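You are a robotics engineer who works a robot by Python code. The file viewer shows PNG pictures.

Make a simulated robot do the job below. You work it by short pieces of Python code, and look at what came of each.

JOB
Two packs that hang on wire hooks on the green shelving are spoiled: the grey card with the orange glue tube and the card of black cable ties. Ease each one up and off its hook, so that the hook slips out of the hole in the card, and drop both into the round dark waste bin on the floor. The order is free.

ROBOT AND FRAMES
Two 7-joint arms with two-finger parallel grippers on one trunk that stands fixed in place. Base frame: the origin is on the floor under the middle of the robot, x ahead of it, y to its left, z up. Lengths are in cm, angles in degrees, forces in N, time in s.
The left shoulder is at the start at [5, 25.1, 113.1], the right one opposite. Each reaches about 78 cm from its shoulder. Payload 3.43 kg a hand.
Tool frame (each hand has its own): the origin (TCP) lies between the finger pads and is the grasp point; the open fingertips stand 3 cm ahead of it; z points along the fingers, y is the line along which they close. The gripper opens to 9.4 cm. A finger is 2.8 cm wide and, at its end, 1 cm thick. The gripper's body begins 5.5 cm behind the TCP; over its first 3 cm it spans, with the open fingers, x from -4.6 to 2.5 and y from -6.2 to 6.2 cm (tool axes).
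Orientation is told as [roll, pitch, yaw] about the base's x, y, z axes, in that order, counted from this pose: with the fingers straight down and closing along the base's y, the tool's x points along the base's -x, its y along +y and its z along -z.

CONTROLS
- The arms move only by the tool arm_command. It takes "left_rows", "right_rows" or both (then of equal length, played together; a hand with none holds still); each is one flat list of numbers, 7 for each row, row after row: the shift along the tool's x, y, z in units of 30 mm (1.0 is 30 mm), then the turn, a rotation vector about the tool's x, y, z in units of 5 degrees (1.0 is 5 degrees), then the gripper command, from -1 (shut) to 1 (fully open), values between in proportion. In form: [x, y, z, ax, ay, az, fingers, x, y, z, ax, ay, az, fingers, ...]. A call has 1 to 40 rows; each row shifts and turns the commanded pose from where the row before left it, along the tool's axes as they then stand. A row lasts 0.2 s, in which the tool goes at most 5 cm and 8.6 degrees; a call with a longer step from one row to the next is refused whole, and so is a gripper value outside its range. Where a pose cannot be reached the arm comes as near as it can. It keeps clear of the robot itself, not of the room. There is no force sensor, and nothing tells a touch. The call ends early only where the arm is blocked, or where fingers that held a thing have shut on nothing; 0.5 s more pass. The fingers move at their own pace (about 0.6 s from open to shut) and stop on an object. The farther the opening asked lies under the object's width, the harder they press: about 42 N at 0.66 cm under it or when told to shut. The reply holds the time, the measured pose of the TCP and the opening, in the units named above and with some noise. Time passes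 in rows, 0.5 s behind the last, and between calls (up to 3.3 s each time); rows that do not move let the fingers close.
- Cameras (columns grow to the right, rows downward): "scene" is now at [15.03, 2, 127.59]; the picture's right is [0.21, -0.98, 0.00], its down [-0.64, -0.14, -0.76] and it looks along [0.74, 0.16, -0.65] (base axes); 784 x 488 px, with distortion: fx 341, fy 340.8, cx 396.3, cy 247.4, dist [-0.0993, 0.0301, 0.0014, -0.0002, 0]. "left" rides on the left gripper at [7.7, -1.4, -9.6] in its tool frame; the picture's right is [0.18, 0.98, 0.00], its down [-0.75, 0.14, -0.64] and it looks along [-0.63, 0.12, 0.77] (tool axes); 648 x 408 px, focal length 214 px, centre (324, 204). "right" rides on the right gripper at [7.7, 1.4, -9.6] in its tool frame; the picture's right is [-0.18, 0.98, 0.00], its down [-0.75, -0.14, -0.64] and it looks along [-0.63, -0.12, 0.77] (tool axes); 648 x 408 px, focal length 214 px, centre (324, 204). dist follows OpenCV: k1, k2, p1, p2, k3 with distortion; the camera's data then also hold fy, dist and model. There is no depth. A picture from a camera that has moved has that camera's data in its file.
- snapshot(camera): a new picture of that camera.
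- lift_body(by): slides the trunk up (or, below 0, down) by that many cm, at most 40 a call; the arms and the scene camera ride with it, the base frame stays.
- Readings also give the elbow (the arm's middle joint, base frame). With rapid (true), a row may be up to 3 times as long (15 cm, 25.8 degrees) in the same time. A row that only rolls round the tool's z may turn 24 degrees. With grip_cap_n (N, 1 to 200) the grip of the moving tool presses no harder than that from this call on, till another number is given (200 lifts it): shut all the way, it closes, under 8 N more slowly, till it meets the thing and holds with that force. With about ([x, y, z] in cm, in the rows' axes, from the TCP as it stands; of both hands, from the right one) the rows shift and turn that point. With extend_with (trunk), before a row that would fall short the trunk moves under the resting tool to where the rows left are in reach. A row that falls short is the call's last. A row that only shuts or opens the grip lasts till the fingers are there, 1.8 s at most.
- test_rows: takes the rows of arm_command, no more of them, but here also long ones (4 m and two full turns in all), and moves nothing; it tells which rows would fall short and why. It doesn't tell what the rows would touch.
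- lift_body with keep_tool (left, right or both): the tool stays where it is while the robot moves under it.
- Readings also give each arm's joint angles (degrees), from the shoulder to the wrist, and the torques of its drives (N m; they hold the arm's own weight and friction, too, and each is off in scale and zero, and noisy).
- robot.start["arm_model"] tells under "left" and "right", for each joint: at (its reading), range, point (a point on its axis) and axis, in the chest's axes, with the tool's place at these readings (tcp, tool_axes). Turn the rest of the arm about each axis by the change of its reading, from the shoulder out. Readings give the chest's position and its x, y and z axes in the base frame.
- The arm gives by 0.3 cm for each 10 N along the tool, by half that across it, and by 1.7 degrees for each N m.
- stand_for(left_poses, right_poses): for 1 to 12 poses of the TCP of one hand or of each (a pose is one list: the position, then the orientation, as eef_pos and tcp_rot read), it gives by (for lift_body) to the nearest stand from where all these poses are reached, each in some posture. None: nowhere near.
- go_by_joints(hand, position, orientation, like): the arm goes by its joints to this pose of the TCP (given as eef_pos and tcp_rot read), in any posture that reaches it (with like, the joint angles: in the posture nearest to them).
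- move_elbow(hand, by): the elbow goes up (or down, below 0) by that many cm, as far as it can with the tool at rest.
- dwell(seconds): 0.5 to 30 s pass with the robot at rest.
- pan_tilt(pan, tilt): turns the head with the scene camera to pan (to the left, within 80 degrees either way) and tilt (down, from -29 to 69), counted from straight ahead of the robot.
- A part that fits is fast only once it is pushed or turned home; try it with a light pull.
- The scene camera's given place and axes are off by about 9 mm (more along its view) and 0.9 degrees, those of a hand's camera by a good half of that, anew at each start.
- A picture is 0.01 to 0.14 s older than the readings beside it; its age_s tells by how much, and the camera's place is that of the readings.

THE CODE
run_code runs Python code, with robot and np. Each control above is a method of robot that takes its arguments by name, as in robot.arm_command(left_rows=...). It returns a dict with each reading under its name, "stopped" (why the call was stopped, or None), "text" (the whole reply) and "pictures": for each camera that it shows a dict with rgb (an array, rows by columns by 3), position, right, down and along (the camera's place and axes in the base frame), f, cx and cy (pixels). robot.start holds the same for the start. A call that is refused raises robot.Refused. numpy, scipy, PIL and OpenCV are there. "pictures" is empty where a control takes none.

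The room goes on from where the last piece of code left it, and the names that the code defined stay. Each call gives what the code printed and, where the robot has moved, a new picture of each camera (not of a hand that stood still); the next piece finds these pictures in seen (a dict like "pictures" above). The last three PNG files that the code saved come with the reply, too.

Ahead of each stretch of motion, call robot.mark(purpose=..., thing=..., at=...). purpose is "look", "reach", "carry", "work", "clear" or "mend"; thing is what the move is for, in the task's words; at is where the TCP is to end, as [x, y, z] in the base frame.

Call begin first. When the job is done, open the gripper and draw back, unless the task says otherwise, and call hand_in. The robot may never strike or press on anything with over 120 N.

Request:
begin()

```text
The code runs in /workdir/runs/start0.
time: 0.0
left_eef_pos: [34.88, 40.82, 126.83]
left_tcp_rot: [0.0, 0.0, 0.0]
left_opening: 9.4
left_joint angles: [-5.2, 134.8, 27.5, 81.6, 134.6, -110.2, 13.4]
left_joint torques: [5.69, 8.53, 3.94, -3.38, 0.03, 0.02, 0.02]
left_elbow: [8.76, 45.7, 134.41]
right_eef_pos: [33.96, 2.1, 124.39]
right_tcp_rot: [0.1, -0.1, -0.1]
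right_opening: 9.4
right_joint angles: [147.7, 0.2, -107.2, 71.1, -31.1, 97.1, -114.4]
right_joint torques: [9.02, 4.49, 3.42, -3.57, -0.18, 0.06, 0.09]
right_elbow: [21.42, -23.28, 138.04]
trunk travel left (down, up): [-34.7, 8.5]
chest position: [0.03, 0.0, 113.27]
chest axes: [[1.0, 0.0, 0.0], [0.0, 1.0, 0.0], [0.0, 0.0, 1.0]]
head pan, tilt: [12.3, 40.9]
at 0 s; pictures: scene, right, left
```

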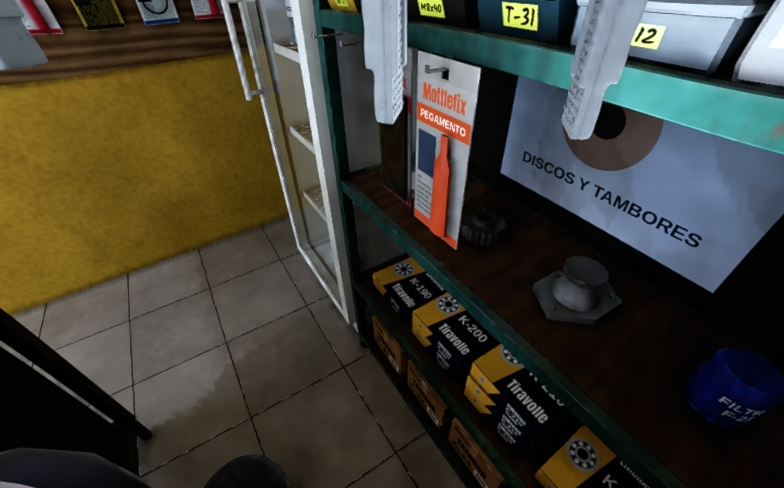

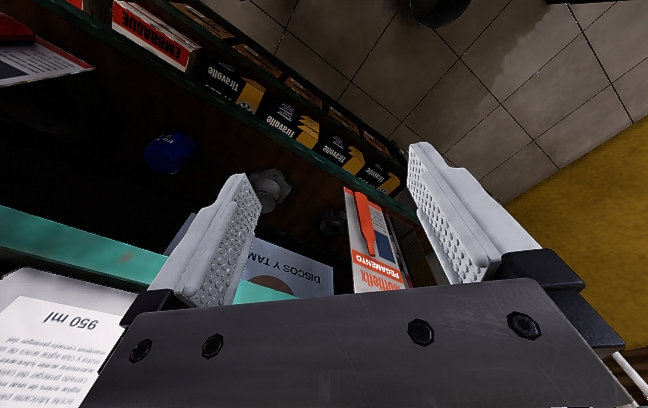

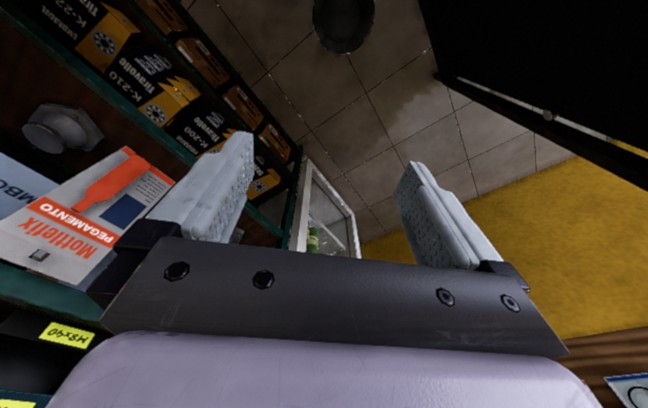

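```python
import json
print(robot.start.keys())
for k,v in robot.start.items():
    if k not in('pictures','text'): print(k, v)
for c,p in robot.start['pictures'].items():
    print(c,{k:(v if k!='rgb' else v.shape) for k,v in p.items()})
print([m for m in dir(robot) if not m.startswith('_')])
from PIL import Image
def crop(p,box,s,name,g=1.0):
    a=p['rgb'] if isinstance(p,dict) else p
    a=(255*(a/255.0)**g).astype(np.uint8)
    im=Image.fromarray(a).crop(box); im=im.resize((int(im.width*s),int(im.height*s)),Image.BICUBIC); im.save(name)
P0=robot.start['pictures']
crop(P0['scene'],(290,0,530,270),4,'a.png',0.6)
crop(P0['left'],(0,100,240,330),4,'b.png',0.6)
crop(P0['right'],(300,150,460,310),6,'c.png',0.6)
```

```text
dict_keys(['stopped', 'text', 'time', 'left_eef_pos', 'left_tcp_rot', 'left_opening', 'left_joint angles', 'left_joint torques', 'left_elbow', 'right_eef_pos', 'right_tcp_rot', 'right_opening', 'right_joint angles', 'right_joint torques', 'right_elbow', 'trunk travel left (down, up)', 'chest position', 'chest axes', 'head pan, tilt', 'pictures', 'arm_model'])
stopped None
time 0.0
left_eef_pos [34.88, 40.82, 126.83]
left_tcp_rot [0.0, 0.0, 0.0]
left_opening 9.4
left_joint angles [-5.2, 134.8, 27.5, 81.6, 134.6, -110.2, 13.4]
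left_joint torques [5.69, 8.53, 3.94, -3.38, 0.03, 0.02, 0.02]
left_elbow [8.76, 45.7, 134.41]
right_eef_pos [33.96, 2.1, 124.39]
right_tcp_rot [0.1, -0.1, -0.1]
right_opening 9.4
right_joint angles [147.7, 0.2, -107.2, 71.1, -31.1, 97.1, -114.4]
right_joint torques [9.02, 4.49, 3.42, -3.57, -0.18, 0.06, 0.09]
right_elbow [21.42, -23.28, 138.04]
trunk travel left (down, up) [-34.7, 8.5]
chest position [0.03, 0.0, 113.27]
chest axes [[1.0, 0.0, 0.0], [0.0, 1.0, 0.0], [0.0, 0.0, 1.0]]
head pan, tilt [12.3, 40.9]
arm_model {'left': {'at': [-5.22, 134.81, 27.46, 81.59, 134.56, -110.17, 13.42], 'range': [[-66.0, 170.0], [-23.0, 147.0], [-147.0, 147.0], [2.0, 144.0], [-164.0, 164.0], [-115.0, 115.0], [-172.0, 172.0]], 'point': [[5.0, 18.67, 0.0], [5.0, 25.11, 0.0], [5.57, 31.45, 6.27], [8.73, 45.58, 21.38], [17.01, 45.07, 25.87], [34.89, 40.8, 32.63], [34.89, 40.8, 27.13]], 'axis': [[0.0, -1.0, 0.0], [0.9959, 0.0, -0.0909], [-0.0641, -0.7094, -0.7019], [0.4019, 0.6254, -0.6688], [-0.913, 0.2177, -0.345], [-0.232, -0.9727, 0.0], [-0.0002, 0.0001, 1.0]], 'slides': [False, False, False, False, False, False, False], 'tcp': [34.89, 40.8, 13.63], 'tool_axes': [[-1.0, -0.0002, -0.0002], [-0.0002, 1.0, -0.0001], [0.0002, -0.0001, -1.0]]}, 'right': {'at': [147.69, 0.18, -107.18, 71.14, -31.08, 97.12, -114.39], 'range': [[-66.0, 170.0], [-23.0, 147.0], [-147.0, 147.0], [2.0, 144.0], [-164.0, 164.0], [-115.0, 115.0], [-172.0, 172.0]], 'point': [[5.0, -18.67, 0.0], [5.0, -25.11, 0.0], [9.77, -25.14, 7.55], [21.41, -23.3, 24.84], [26.04, -15.6, 27.71], [34.08, 2.08, 30.18], [34.09, 2.09, 24.68]], 'axis': [[0.0, -1.0, 0.0], [0.8452, 0.0, -0.5345], [0.5345, -0.0032, 0.8452], [-0.807, 0.2954, 0.5114], [0.4106, 0.903, 0.1262], [-0.9103, 0.414, -0.0009], [0.0017, 0.0017, -1.0]], 'slides': [False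, False, False, False, False, False, False], 'tcp': [34.11, 2.12, 11.18], 'tool_axes': [[-1.0, 0.0011, -0.0017], [0.0011, 1.0, 0.0017], [0.0017, 0.0017, -1.0]]}}
scene {'position': array([ 15.03,   2.  , 127.59]), 'right': array([ 0.2132, -0.977 ,  0.    ]), 'down': array([-0.6391, -0.1395, -0.7563]), 'along': array([ 0.739 ,  0.1613, -0.6542]), 'f': 341.0, 'cx': 396.3, 'cy': 247.4, 'fy': 340.8, 'dist': array([-0.0993,  0.0301,  0.0014, -0.0002,  0.    ]), 'model': 'radial', 'age_s': 0.118, 'rgb': (488, 784, 3)}
right {'position': array([ 26.47,   3.51, 134.01]), 'right': array([0.1846, 0.9828, 0.0033]), 'down': array([ 0.7526, -0.1436,  0.6427]), 'along': array([ 0.6321, -0.1161, -0.7661]), 'f': 214.4, 'cx': 324.0, 'cy': 204.0, 'age_s': 0.116, 'rgb': (408, 648, 3)}
left {'position': array([ 27.24,  39.48, 136.33]), 'right': array([-0.184 ,  0.983 , -0.0014]), 'down': array([0.753 , 0.1418, 0.6426]), 'along': array([ 0.6318,  0.1171, -0.7662]), 'f': 214.4, 'cx': 324.0, 'cy': 204.0, 'age_s': 0.109, 'rgb': (408, 648, 3)}
['Refused', 'start']
at 0 s; pictures: a.png, b.png, c.png
```

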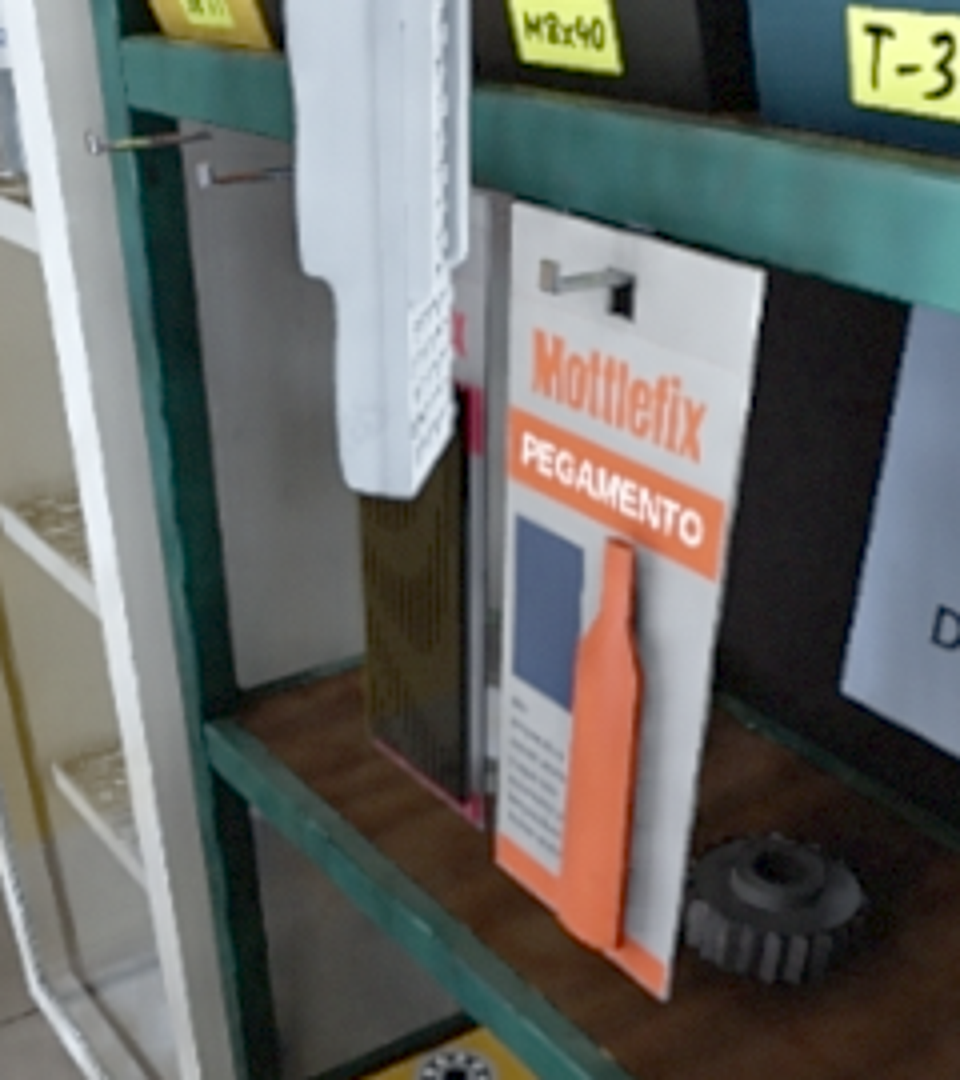

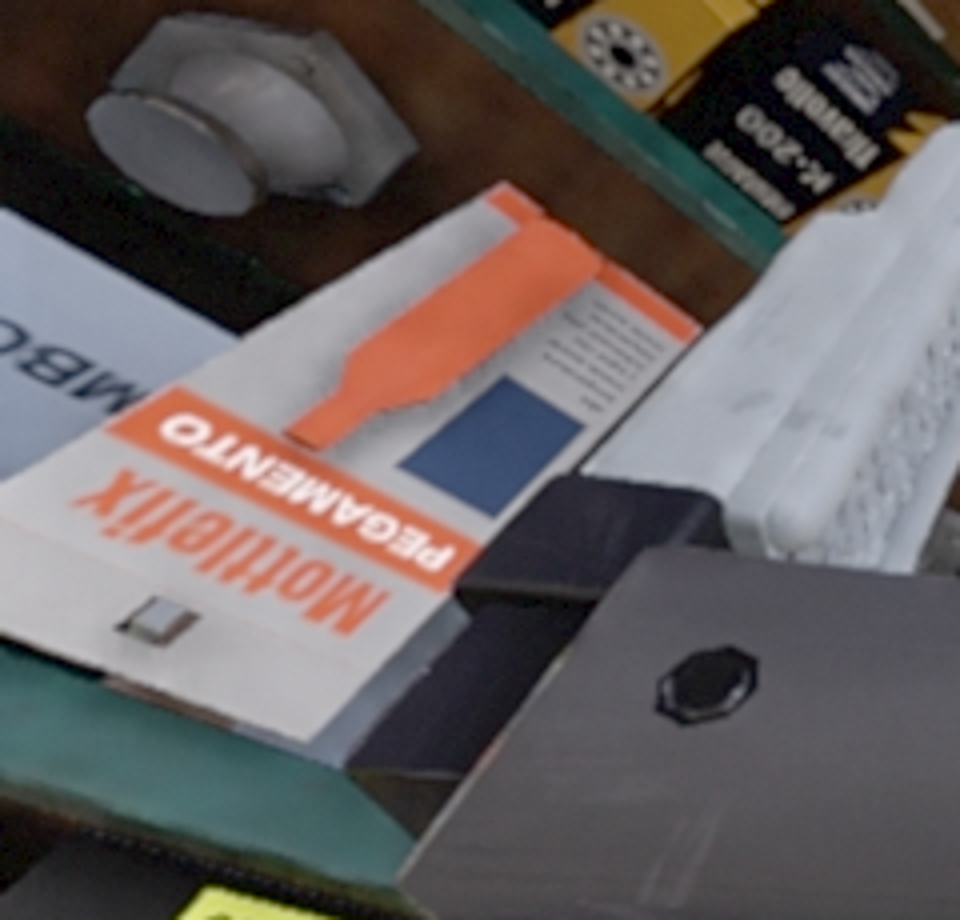

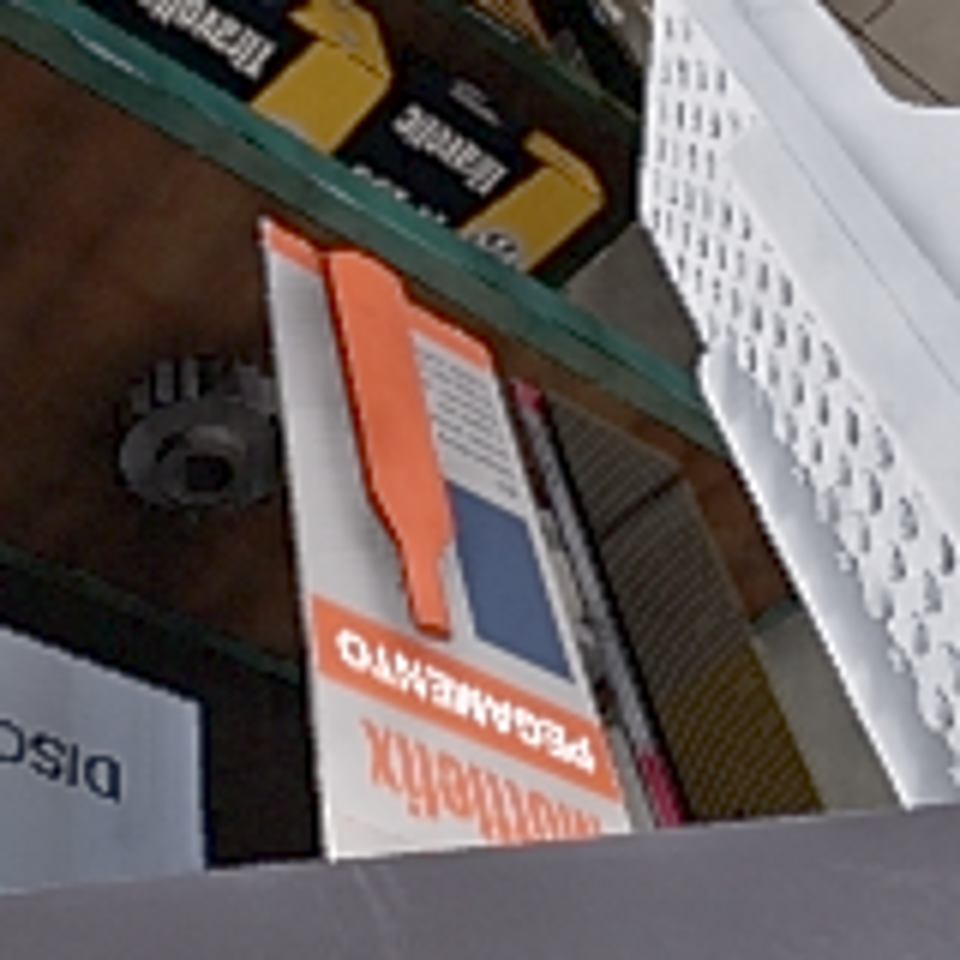

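```python
import cv2
from scipy.spatial.transform import Rotation as Rot
np.set_printoptions(precision=2,suppress=True,linewidth=150)
def Kof(p): return np.array([[p['f'],0,p['cx']],[0,p.get('fy',p['f']),p['cy']],[0,0,1.]])
def Rof(p): return np.array([p['right'],p['down'],p['along']],float).T
def ray(p,uv):
    d=p.get('dist',None)
    xy=cv2.undistortPoints(np.array([[uv]],float),Kof(p),None if d is None else np.array(d,float))[0,0]
    v=Rof(p)@np.array([xy[0],xy[1],1]); return np.array(p['position'],float),v/np.linalg.norm(v)
def proj(p,X):
    X=np.atleast_2d(np.array(X,float)); c=(X-p['position'])@Rof(p)
    d=p.get('dist',None)
    uv,_=cv2.projectPoints(c,np.zeros(3),np.zeros(3),Kof(p),np.zeros(5) if d is None else np.array(d,float))
    return uv[:,0]
def tri(*obs):
    A=np.zeros((3,3));b=np.zeros(3)
    for p,uv in obs:
        o,v=ray(p,uv);M=np.eye(3)-np.outer(v,v);A+=M;b+=M@o
    X=np.linalg.solve(A,b)
    return X,[np.round(proj(p,X)[0]-uv,1) for p,uv in obs]
def onplane(p,uv,P,n):
    o,v=ray(p,uv);t=np.dot(np.array(P)-o,n)/np.dot(v,n);return o+t*v
S,L,R=P0['scene'],P0['left'],P0['right']
s=lambda x,y:(S,(290+x/4-.5,y/4-.5)); l=lambda x,y:(L,(x/4-.5,100+y/4-.5)); r=lambda x,y:(R,(300+x/6-.5,150+y/6-.5))
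print('botR',tri(s(668,1000),l(503,182),r(262,218)))
print('botL',tri(s(497,862),l(703,327),r(487,345)))
print('topL',tri(s(513,202),l(303,742)))
print('bandR low',tri(s(715,582),l(167,385),r(313,597)))
print('bandR up',tri(s(725,503),l(105,430),r(320,672)))
print('bandL up',tri(s(508,405),l(445,592),r(617,805)))
print('tube tip',tri(s(620,542),l(303,443),r(433,633)))
print('hook tip',tri(s(548,265),l(150,625)))
print('hole',tri(s(622,293),l(160,620)))
print('bin',onplane(L,(343,20),(0,0,30),(0,0,1)),onplane(R,(435,0),(0,0,30),(0,0,1)),onplane(S,(248,457),(0,0,30),(0,0,1)))
```

```text
botR (array([54.29,  2.05, 94.22]), [array([-4.5, -1.2]), array([-0.1,  1.8]), array([-3.3, -1.5])])
botL (array([62.08, 10.03, 94.16]), [array([-4.6, -2.3]), array([-0. ,  1.5]), array([-4., -2.])])
topL (array([ 62.31,   9.41, 119.68]), [array([ 1.1, -3.6]), array([ 3. , -2.8])])
bandR low (array([ 54.19,   2.23, 111.43]), [array([-3. , -6.5]), array([2.2, 1.6]), array([-4.5, -4.9])])
bandR up (array([ 54.4 ,   2.21, 113.72]), [array([-2.8, -6.4]), array([2.1, 1.6]), array([-4.3, -5. ])])
bandL up (array([ 62.04,   9.87, 113.77]), [array([-3. , -6.5]), array([0.8, 1.5]), array([-4.9, -5.7])])
tube tip (array([ 56.63,   5.34, 111.32]), [array([-3.3, -5.7]), array([1.3, 1.5]), array([-4.5, -4.5])])
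hook tip (array([ 56.42,   7.42, 119.11]), [array([ 1.3, -3.8]), array([ 3.5, -2.8])])
hole (array([ 58.29,   5.47, 117.94]), [array([ 0.9, -2.6]), array([ 2.4, -1.9])])
bin [24.76 46.14 30.  ] [27.35 43.53 30.  ] [34.61 46.22 30.  ]
at 0 s; pictures: none, as the robot has not moved
```

```python
def snap(cam,n=6):
    ps=[robot.snapshot(camera=cam)['pictures'][cam] for i in range(n)]
    p=dict(ps[-1]); p['rgb']=np.mean([q['rgb'].astype(float) for q in ps],0)
    for k in('position','right','down','along'): p[k]=np.mean([q[k] for q in ps],0)
    return p
S=snap('scene');L=snap('left');R=snap('right')
print(S['position'],L['position'],R['position'])
crop(S,(0,0,784,488),2,'a.png',0.5)
crop(L,(0,0,648,408),2.4,'b.png',0.5)
crop(R,(0,0,648,408),2.4,'c.png',0.5)
```

```text
[ 15.03   2.   127.59] [ 27.24  39.48 136.33] [ 26.47   3.51 134.01]
at 0 s; pictures: a.png, b.png, c.png
```

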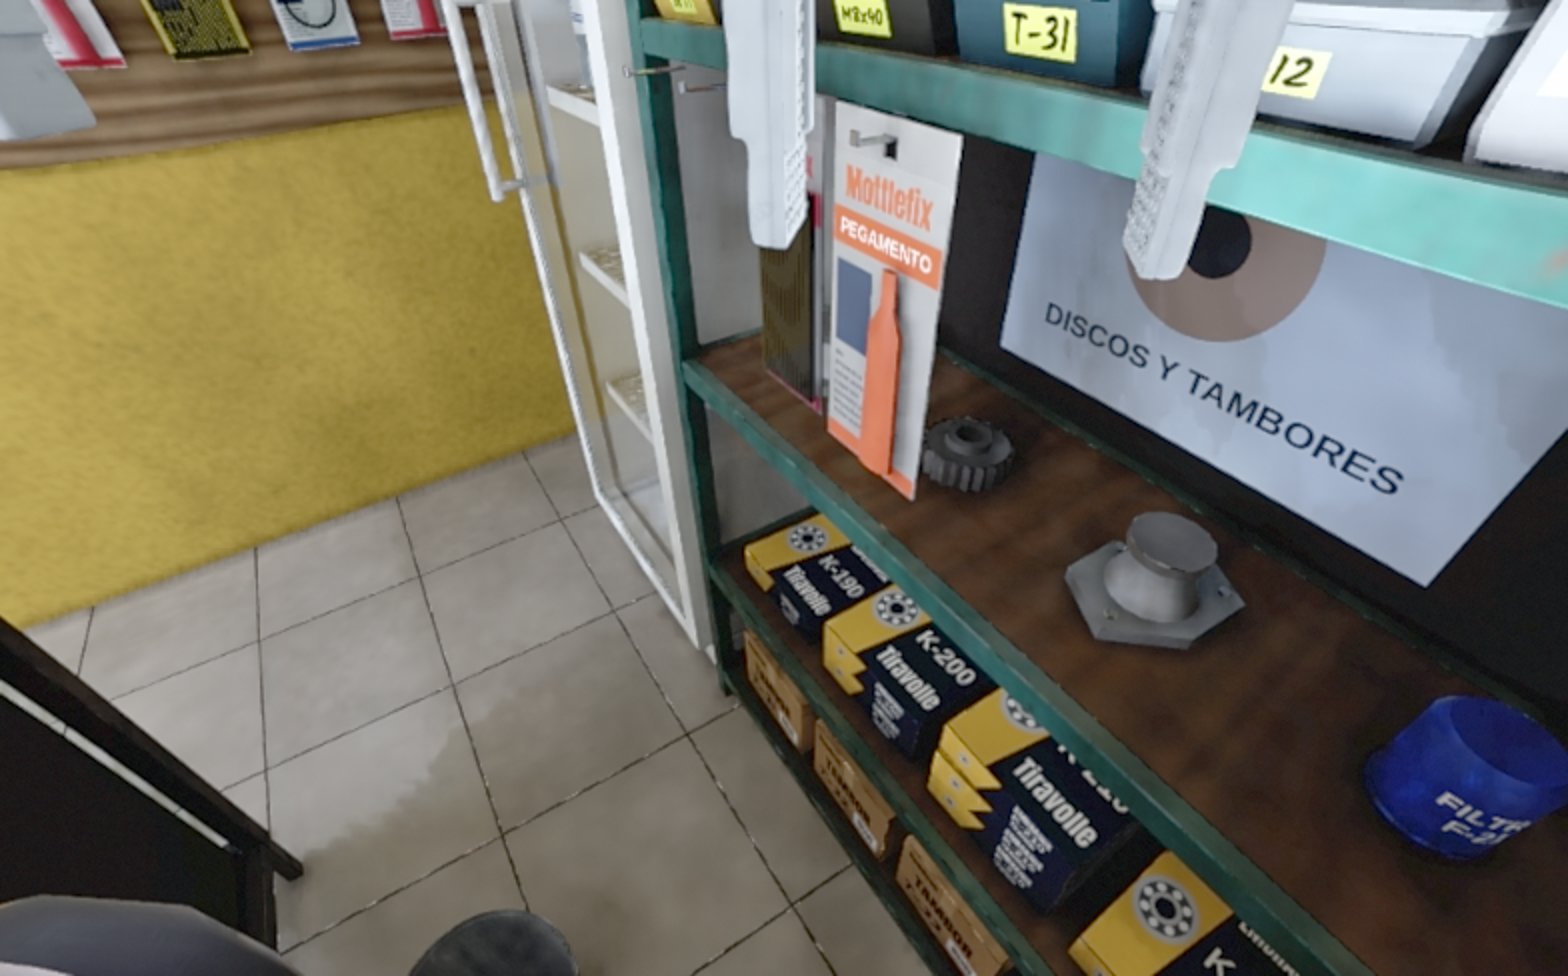

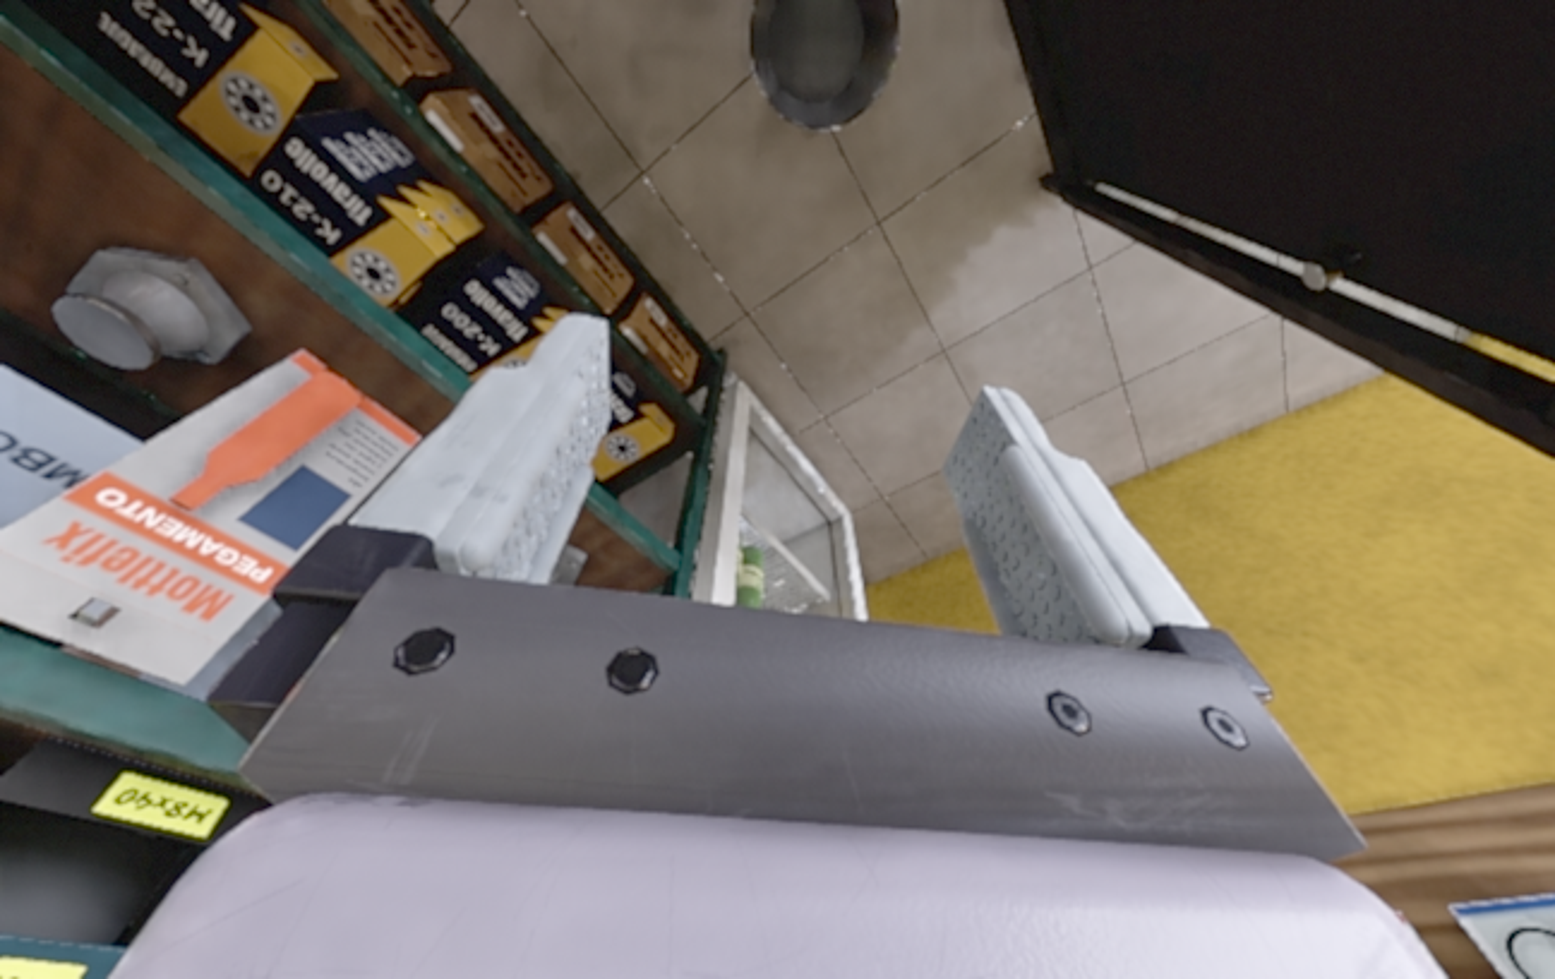

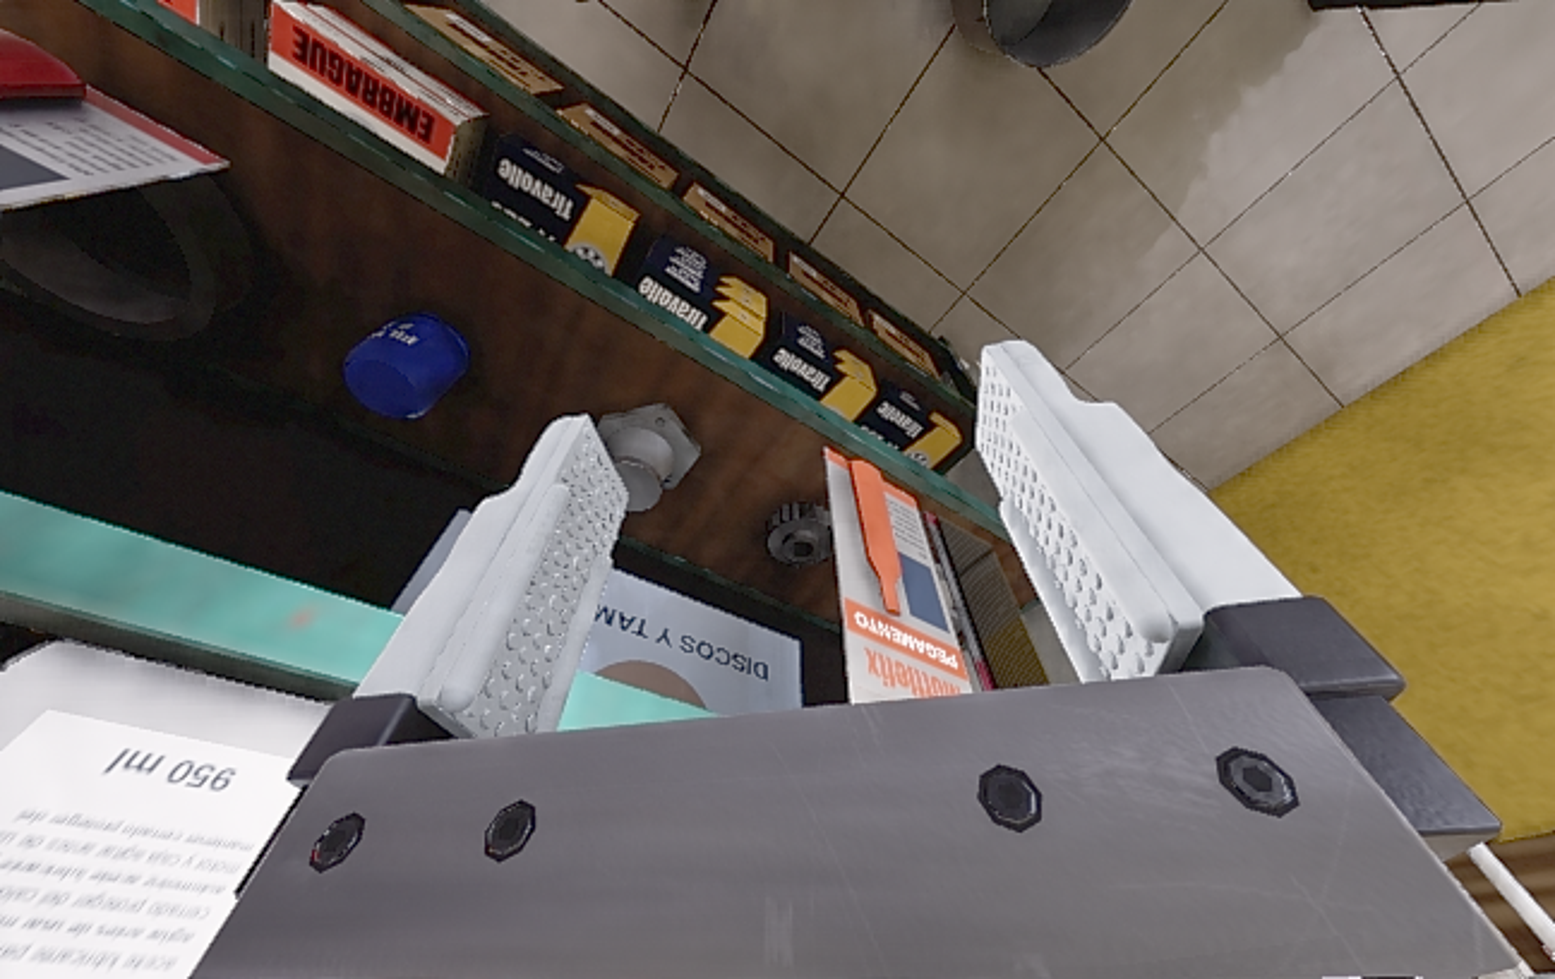

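```python
from scipy.optimize import least_squares
S['cam']='scene';L['cam']='left';R['cam']='right'
s2=lambda x,y:(S,(x/2-.5,y/2-.5)); l2=lambda x,y:(L,(x/2.4-.5,y/2.4-.5)); r2=lambda x,y:(R,(x/2.4-.5,y/2.4-.5))
F={'A':[s2(688,733),l2(748,314),r2(964,293)],'B':[s2(503,834),l2(878,221),r2(1102,139)],'C':[s2(612,611),l2(824,417)],
'D':[s2(453,685),l2(945,351),r2(1201,249)],'E':[s2(791,903),l2(642,173),r2(841,194)],'F':[s2(418,576),r2(1280,338)],
'G':[s2(259,640),l2(1124,383),r2(1468,201)],'H':[s2(266,770),l2(1090,268),r2(1397,77)],'I':[s2(561,519),l2(887,499)]}
G={'botR':[s(668,1000),l(503,182),r(262,218)],'botL':[s(497,862),l(703,327),r(487,345)],'topL':[s(513,202),l(303,742)],
'bRl':[s(715,582),l(167,385),r(313,597)],'bRu':[s(725,503),l(105,430),r(320,672)],'bLu':[s(508,405),l(445,592),r(617,805)],
'tubetip':[s(620,542),l(303,443),r(433,633)],'hooktip':[s(548,265),l(150,625)],'hole':[s(622,293),l(160,620)],
'blueTR':[s(583,548),l(398,465),r(480,635)],'blueTL':[s(517,513),l(497,520),r(573,682)],
'k190':[s2(807,539),l2(622,447),r2(920,461)]}
CAMS=['scene','left','right']
CAL={c:np.zeros(6) for c in CAMS}
def fix(p,cal=None):
    c=(cal or CAL)[p['cam']];R0=Rof(p);R1=R0@Rot.from_rotvec(np.radians(c[3:])).as_matrix()
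    q=dict(p);q['position']=np.array(p['position'])+R0@c[:3];q['right'],q['down'],q['along']=R1.T;return q
def BA(F,G,known=[]):
    names=list(F)+list(G);allo={**F,**G}
    x0=np.concatenate([np.zeros(18)]+[tri(*allo[n])[0] for n in names])
    sig=np.array([.45,.45,.7,.55,.55,.55]+[.28,.28,.4,.33,.33,.33]*2)
    def res(x):
        cal={c:x[6*i:6*i+6] for i,c in enumerate(CAMS)};o=[x[:18]/sig]
        for i,n in enumerate(names):
            X=x[18+3*i:21+3*i]
            for p,uv in allo[n]: o.append((proj(fix(p,cal),X)[0]-uv)/0.6)
            if n in F:o.append([X[2]/0.1])
        for X,(p,uv),sg in known:o.append((proj(fix(p,cal),X)[0]-uv)/sg)
        return np.concatenate(o)
    so=least_squares(res,x0,loss='soft_l1',f_scale=2)
    for i,c in enumerate(CAMS):CAL[c]=so.x[6*i:6*i+6]
    print(CAL,so.cost)
    out={}
    for i,n in enumerate(names):
        X=so.x[18+3*i:21+3*i];out[n]=X;print(n,X,[np.round(proj(fix(p),X)[0]-uv,1) for p,uv in allo[n]])
    return out
PT=BA(F,G)
crop(L,(290,0,400,70),10,'a.png',0.45)
crop(R,(380,0,490,50),10,'b.png',0.45)
crop(S,(190,440,310,488),10,'c.png',0.45)
```

```text
{'scene': array([-0.72, -0.44, -1.87, -0.02, -0.32,  0.58]), 'left': array([ 0.02,  0.37,  0.06, -0.04,  0.19, -0.18]), 'right': array([-0.35, -0.48,  0.69, -0.25, -0.18, -0.25])} 28.38044251314763
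A [80.89 41.04 -0.  ] [array([-0.2,  0.2]), array([-0.3,  0.1]), array([0.1, 0.2])]
B [52.66 68.6   0.  ] [array([0. , 0.4]), array([0.1, 0.4]), array([0. , 0.1])]
C [108.31  69.64   0.01] [array([0.4, 0.2]), array([0.6, 0.1])]
D [80.48 97.05 -0.01] [array([ 0. , -0.2]), array([-0.3, -0.5]), array([0.2, 0.1])]
E [53.03 12.72  0.01] [array([0.4, 0.4]), array([ 0.3, -0.1]), array([0.6, 0.5])]
F [108.39 125.57  -0.  ] [array([ 0.5, -0.2]), array([ 0.3, -0.4])]
G [ 80.35 153.26   0.  ] [array([-0.2, -0.1]), array([0.2, 0.2]), array([-0.3, -0.1])]
H [ 52.51 124.72  -0.  ] [array([ 0.3, -0.3]), array([ 0.2, -0.3]), array([ 0.1, -0.1])]
I [136.66  98.24  -0.01] [array([-0.6, -0.3]), array([-0.9, -0.2])]
botR [54.62  2.13 94.08] [array([-0.3,  0.2]), array([-0.1,  0.1]), array([-0.2,  0.3])]
botL [62.32 10.24 94.16] [array([-0.2,  0.1]), array([-0.1,  0.2]), array([-0.2, -0. ])]
topL [ 62.15  10.16 120.6 ] [array([ 0. , -0.1]), array([ 0.1, -0.1])]
bRl [ 54.38   2.35 111.58] [array([ 0. , -0.9]), array([ 0.3, -0.3]), array([-0.4, -0.5])]
bRu [ 54.62   2.33 113.89] [array([-0., -0.]), array([ 0. , -0.1]), array([-0. ,  0.1])]
bLu [ 62.21  10.12 113.99] [array([0.5, 0.1]), array([-0.1,  0.5]), array([ 0.6, -0.6])]
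tubetip [ 56.83   5.51 111.49] [array([ 0.1, -0. ]), array([ 0., -0.]), array([ 0.1, -0. ])]
hooktip [ 56.39   8.16 119.98] [array([ 0.1, -0.4]), array([ 0.1, -0.4])]
hole [ 58.39   6.16 118.75] [array([-0.2,  0.5]), array([-0.2,  0.5])]
blueTR [ 59.03   6.97 110.21] [array([-0.2,  0.4]), array([-0.2,  0.2]), array([-0.1,  0.2])]
blueTL [ 61.91   9.72 110.19] [array([-0.1,  0.1]), array([-0. ,  0.1]), array([-0.,  0.])]
k190 [95.   18.93 47.76] [array([-1. , -0.1]), array([ 0.1, -0.3]), array([-2.2,  0.5])]
at 0 s; pictures: a.png, b.png, c.png
```

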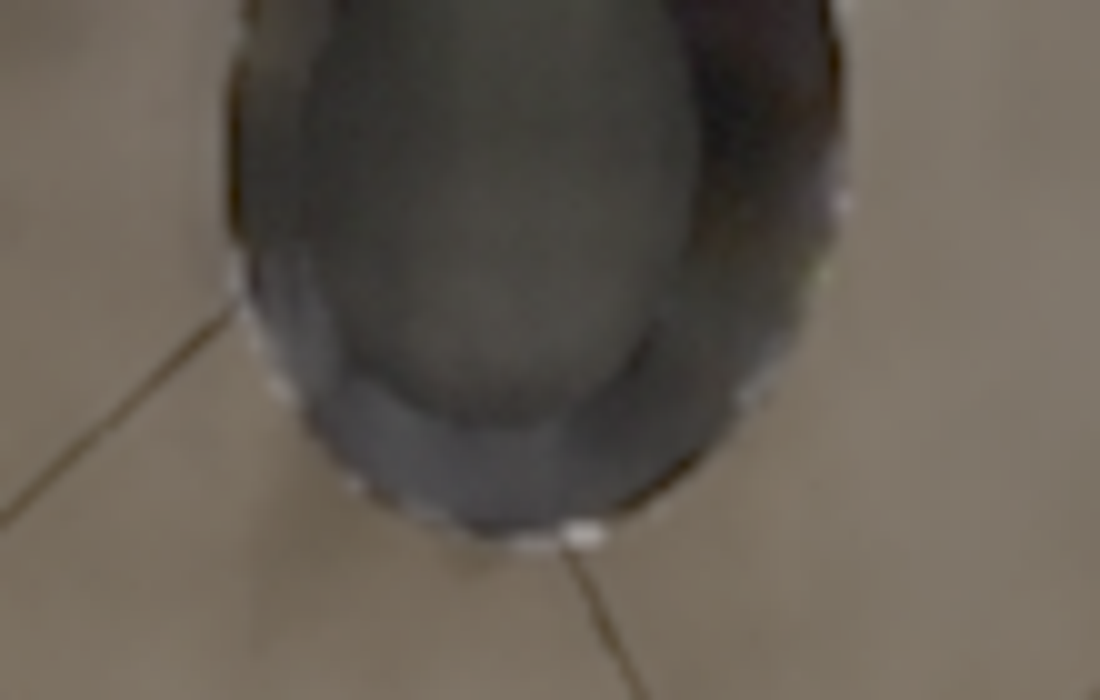

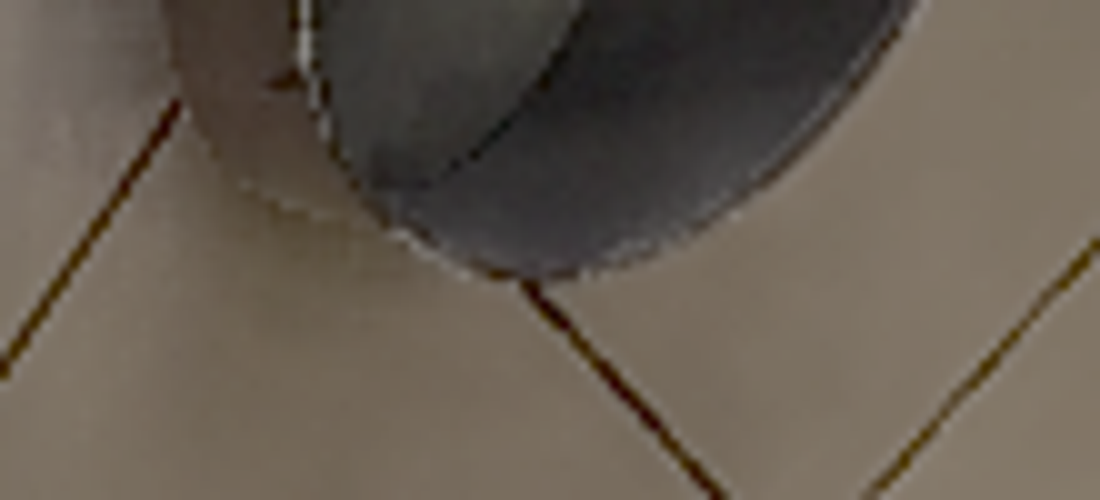

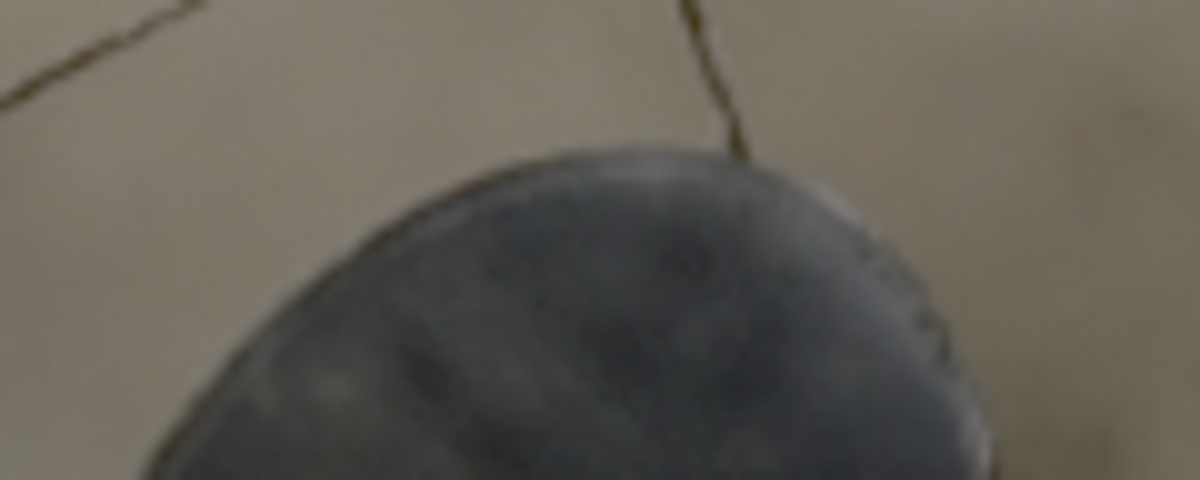

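```python
Sf,Lf,Rf=fix(S),fix(L),fix(R)
rim=[(Lf,(290+x/10-.5,y/10-.5)) for x,y in[(240,20),(226,150),(238,285),(285,400),(360,490),(520,548),(640,520),(755,405),(825,275),(848,110)]]+\
[(Rf,(380+x/10-.5,y/10-.5)) for x,y in[(300,20),(322,130),(400,235),(520,283),(660,255),(790,170),(915,15)]]+\
[(Sf,(190+x/10-.5,440+y/10-.5)) for x,y in[(145,470),(260,330),(420,205),(620,148),(780,178),(920,300),(995,460)]]
so=least_squares(lambda x:[np.linalg.norm(onplane(p,uv,(0,0,x[2]),(0,0,1))[:2]-x[:2])-x[3] for p,uv in rim],[25,45,30,11]);print('bin',so.x,so.fun)
BIN=so.x
u=PT['botL']-PT['botR']+PT['bLu']-PT['bRu'];u[2]=0;u/=np.linalg.norm(u);print(np.degrees(np.arctan2(u[1],u[0])))
d=PT['I']-PT['E'];print(np.degrees(np.arctan2(d[1],d[0])))
ang=np.radians(45.7);U=np.array([np.cos(ang),np.sin(ang),0]);N=np.array([-np.sin(ang),np.cos(ang),0]);Z=np.array([0,0,1.])
O=np.array([58.42,6.2,0]);B=np.array([U,N,Z])
tos=lambda X:B@(np.array(X)-O); fro=lambda a,b,c:O+a*U+b*N+c*Z
for n in G:print(n,tos(PT[n]))
def line(obs):
    so=least_squares(lambda x:[tos(onplane(fix(p),uv,fro(0,x[0],0),N))[2]-x[1] for p,uv in obs],[-5,90]);return so.x,so.fun
print('lower shelf front lower edge',line([s2(900,585),s2(1200,875),l2(200,215),l2(0,42),r2(500,262),r2(760,402)]))
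print('upper beam lower edge',line([s2(1000,143),s2(1400,254),l2(30,636),r2(100,520),r2(350,593)]))
print('upper beam top edge',line([s2(1000,76),s2(1400,160),l2(100,735),r2(100,620),r2(300,672)]))
print('ties', tos(tri((Sf,s(485,828)[1]),(Rf,r(513,378)[1]))[0]),tos(tri((Sf,s(465,805)[1]),(Rf,r(545,395)[1]))[0]),tos(tri((Sf,s(370,735)[1]),(Rf,r(680,462)[1]))[0]))
print('right finger tips proj',proj(Sf,[[33.96+a,2.1+b,121.39] for a in(-1.2,1.2) for b in(-4.7,4.7)])*2+1)
print('right finger tips proj raw',proj(S,[[33.96+a,2.1+b,121.39] for a in(-1.2,1.2) for b in(-4.7,4.7)])*2+1)
print('counter foot',onplane(Sf,s2(300,875)[1],(0,0,0),Z),onplane(Lf,l2(1042,181)[1],(0,0,0),Z),onplane(Lf,l2(1005,0)[1],(0,0,0),Z))
print('other card',tos(onplane(Rf,r2(229,165)[1],O,N)))
crop(S,(350,60,440,140),10,'a.png',0.8)
crop(S,(540,70,630,150),10,'b.png',0.8)
crop(S,(410,45,470,95),18,'c.png',0.8)
```

```text
bin [23.89 46.29 26.07 12.05] [ 0.01 -0.04  0.15  0.16  0.19  0.14  0.24 -0.11  0.06 -0.1  -0.09  0.07 -0.04 -0.04 -0.04  0.07  0.05  0.1  -0.09 -0.03 -0.14 -0.24 -0.31  0.04]
46.09050875688413
45.63920147697857
botR [-5.57 -0.12 94.08]
botL [ 5.61  0.03 94.16]
topL [  5.43   0.1  120.6 ]
bRl [ -5.58   0.2  111.58]
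bRu [ -5.42   0.02 113.89]
bLu [  5.45   0.02 113.99]
tubetip [ -1.6    0.66 111.49]
hooktip [ -0.01   2.82 119.98]
hole [ -0.05  -0.   118.75]
blueTR [  0.97   0.1  110.21]
blueTL [  4.96  -0.04 110.19]
k190 [ 34.65 -17.29  47.76]
lower shelf front lower edge (array([-5.45, 80.43]), array([-4.52, -4.65,  2.75,  1.29,  3.4 ,  1.72]))
upper beam lower edge (array([ -2.81, 120.  ]), array([-0.15,  0.25, -0.14,  0.12, -0.07]))
upper beam top edge (array([ -3.31, 123.1 ]), array([-0.01,  0.05, -0.06,  0.  ,  0.02]))
ties [ 6.84 -0.12 95.26] [ 7.7   0.41 96.21] [14.6   1.03 96.64]
right finger tips proj [[1121.02  291.41]
 [ 788.64  262.25]
 [1108.32  259.07]
 [ 804.8   234.24]]
right finger tips proj raw [[1125.19  255.8 ]
 [ 759.57  222.78]
 [1110.89  224.21]
 [ 780.08  196.18]]
counter foot [ 36.61 102.32   0.  ] [ 37.34 102.96   0.  ] [10.9  80.53  0.  ]
other card [-47.21   0.    99.92]
at 0 s; pictures: a.png, b.png, c.png
```

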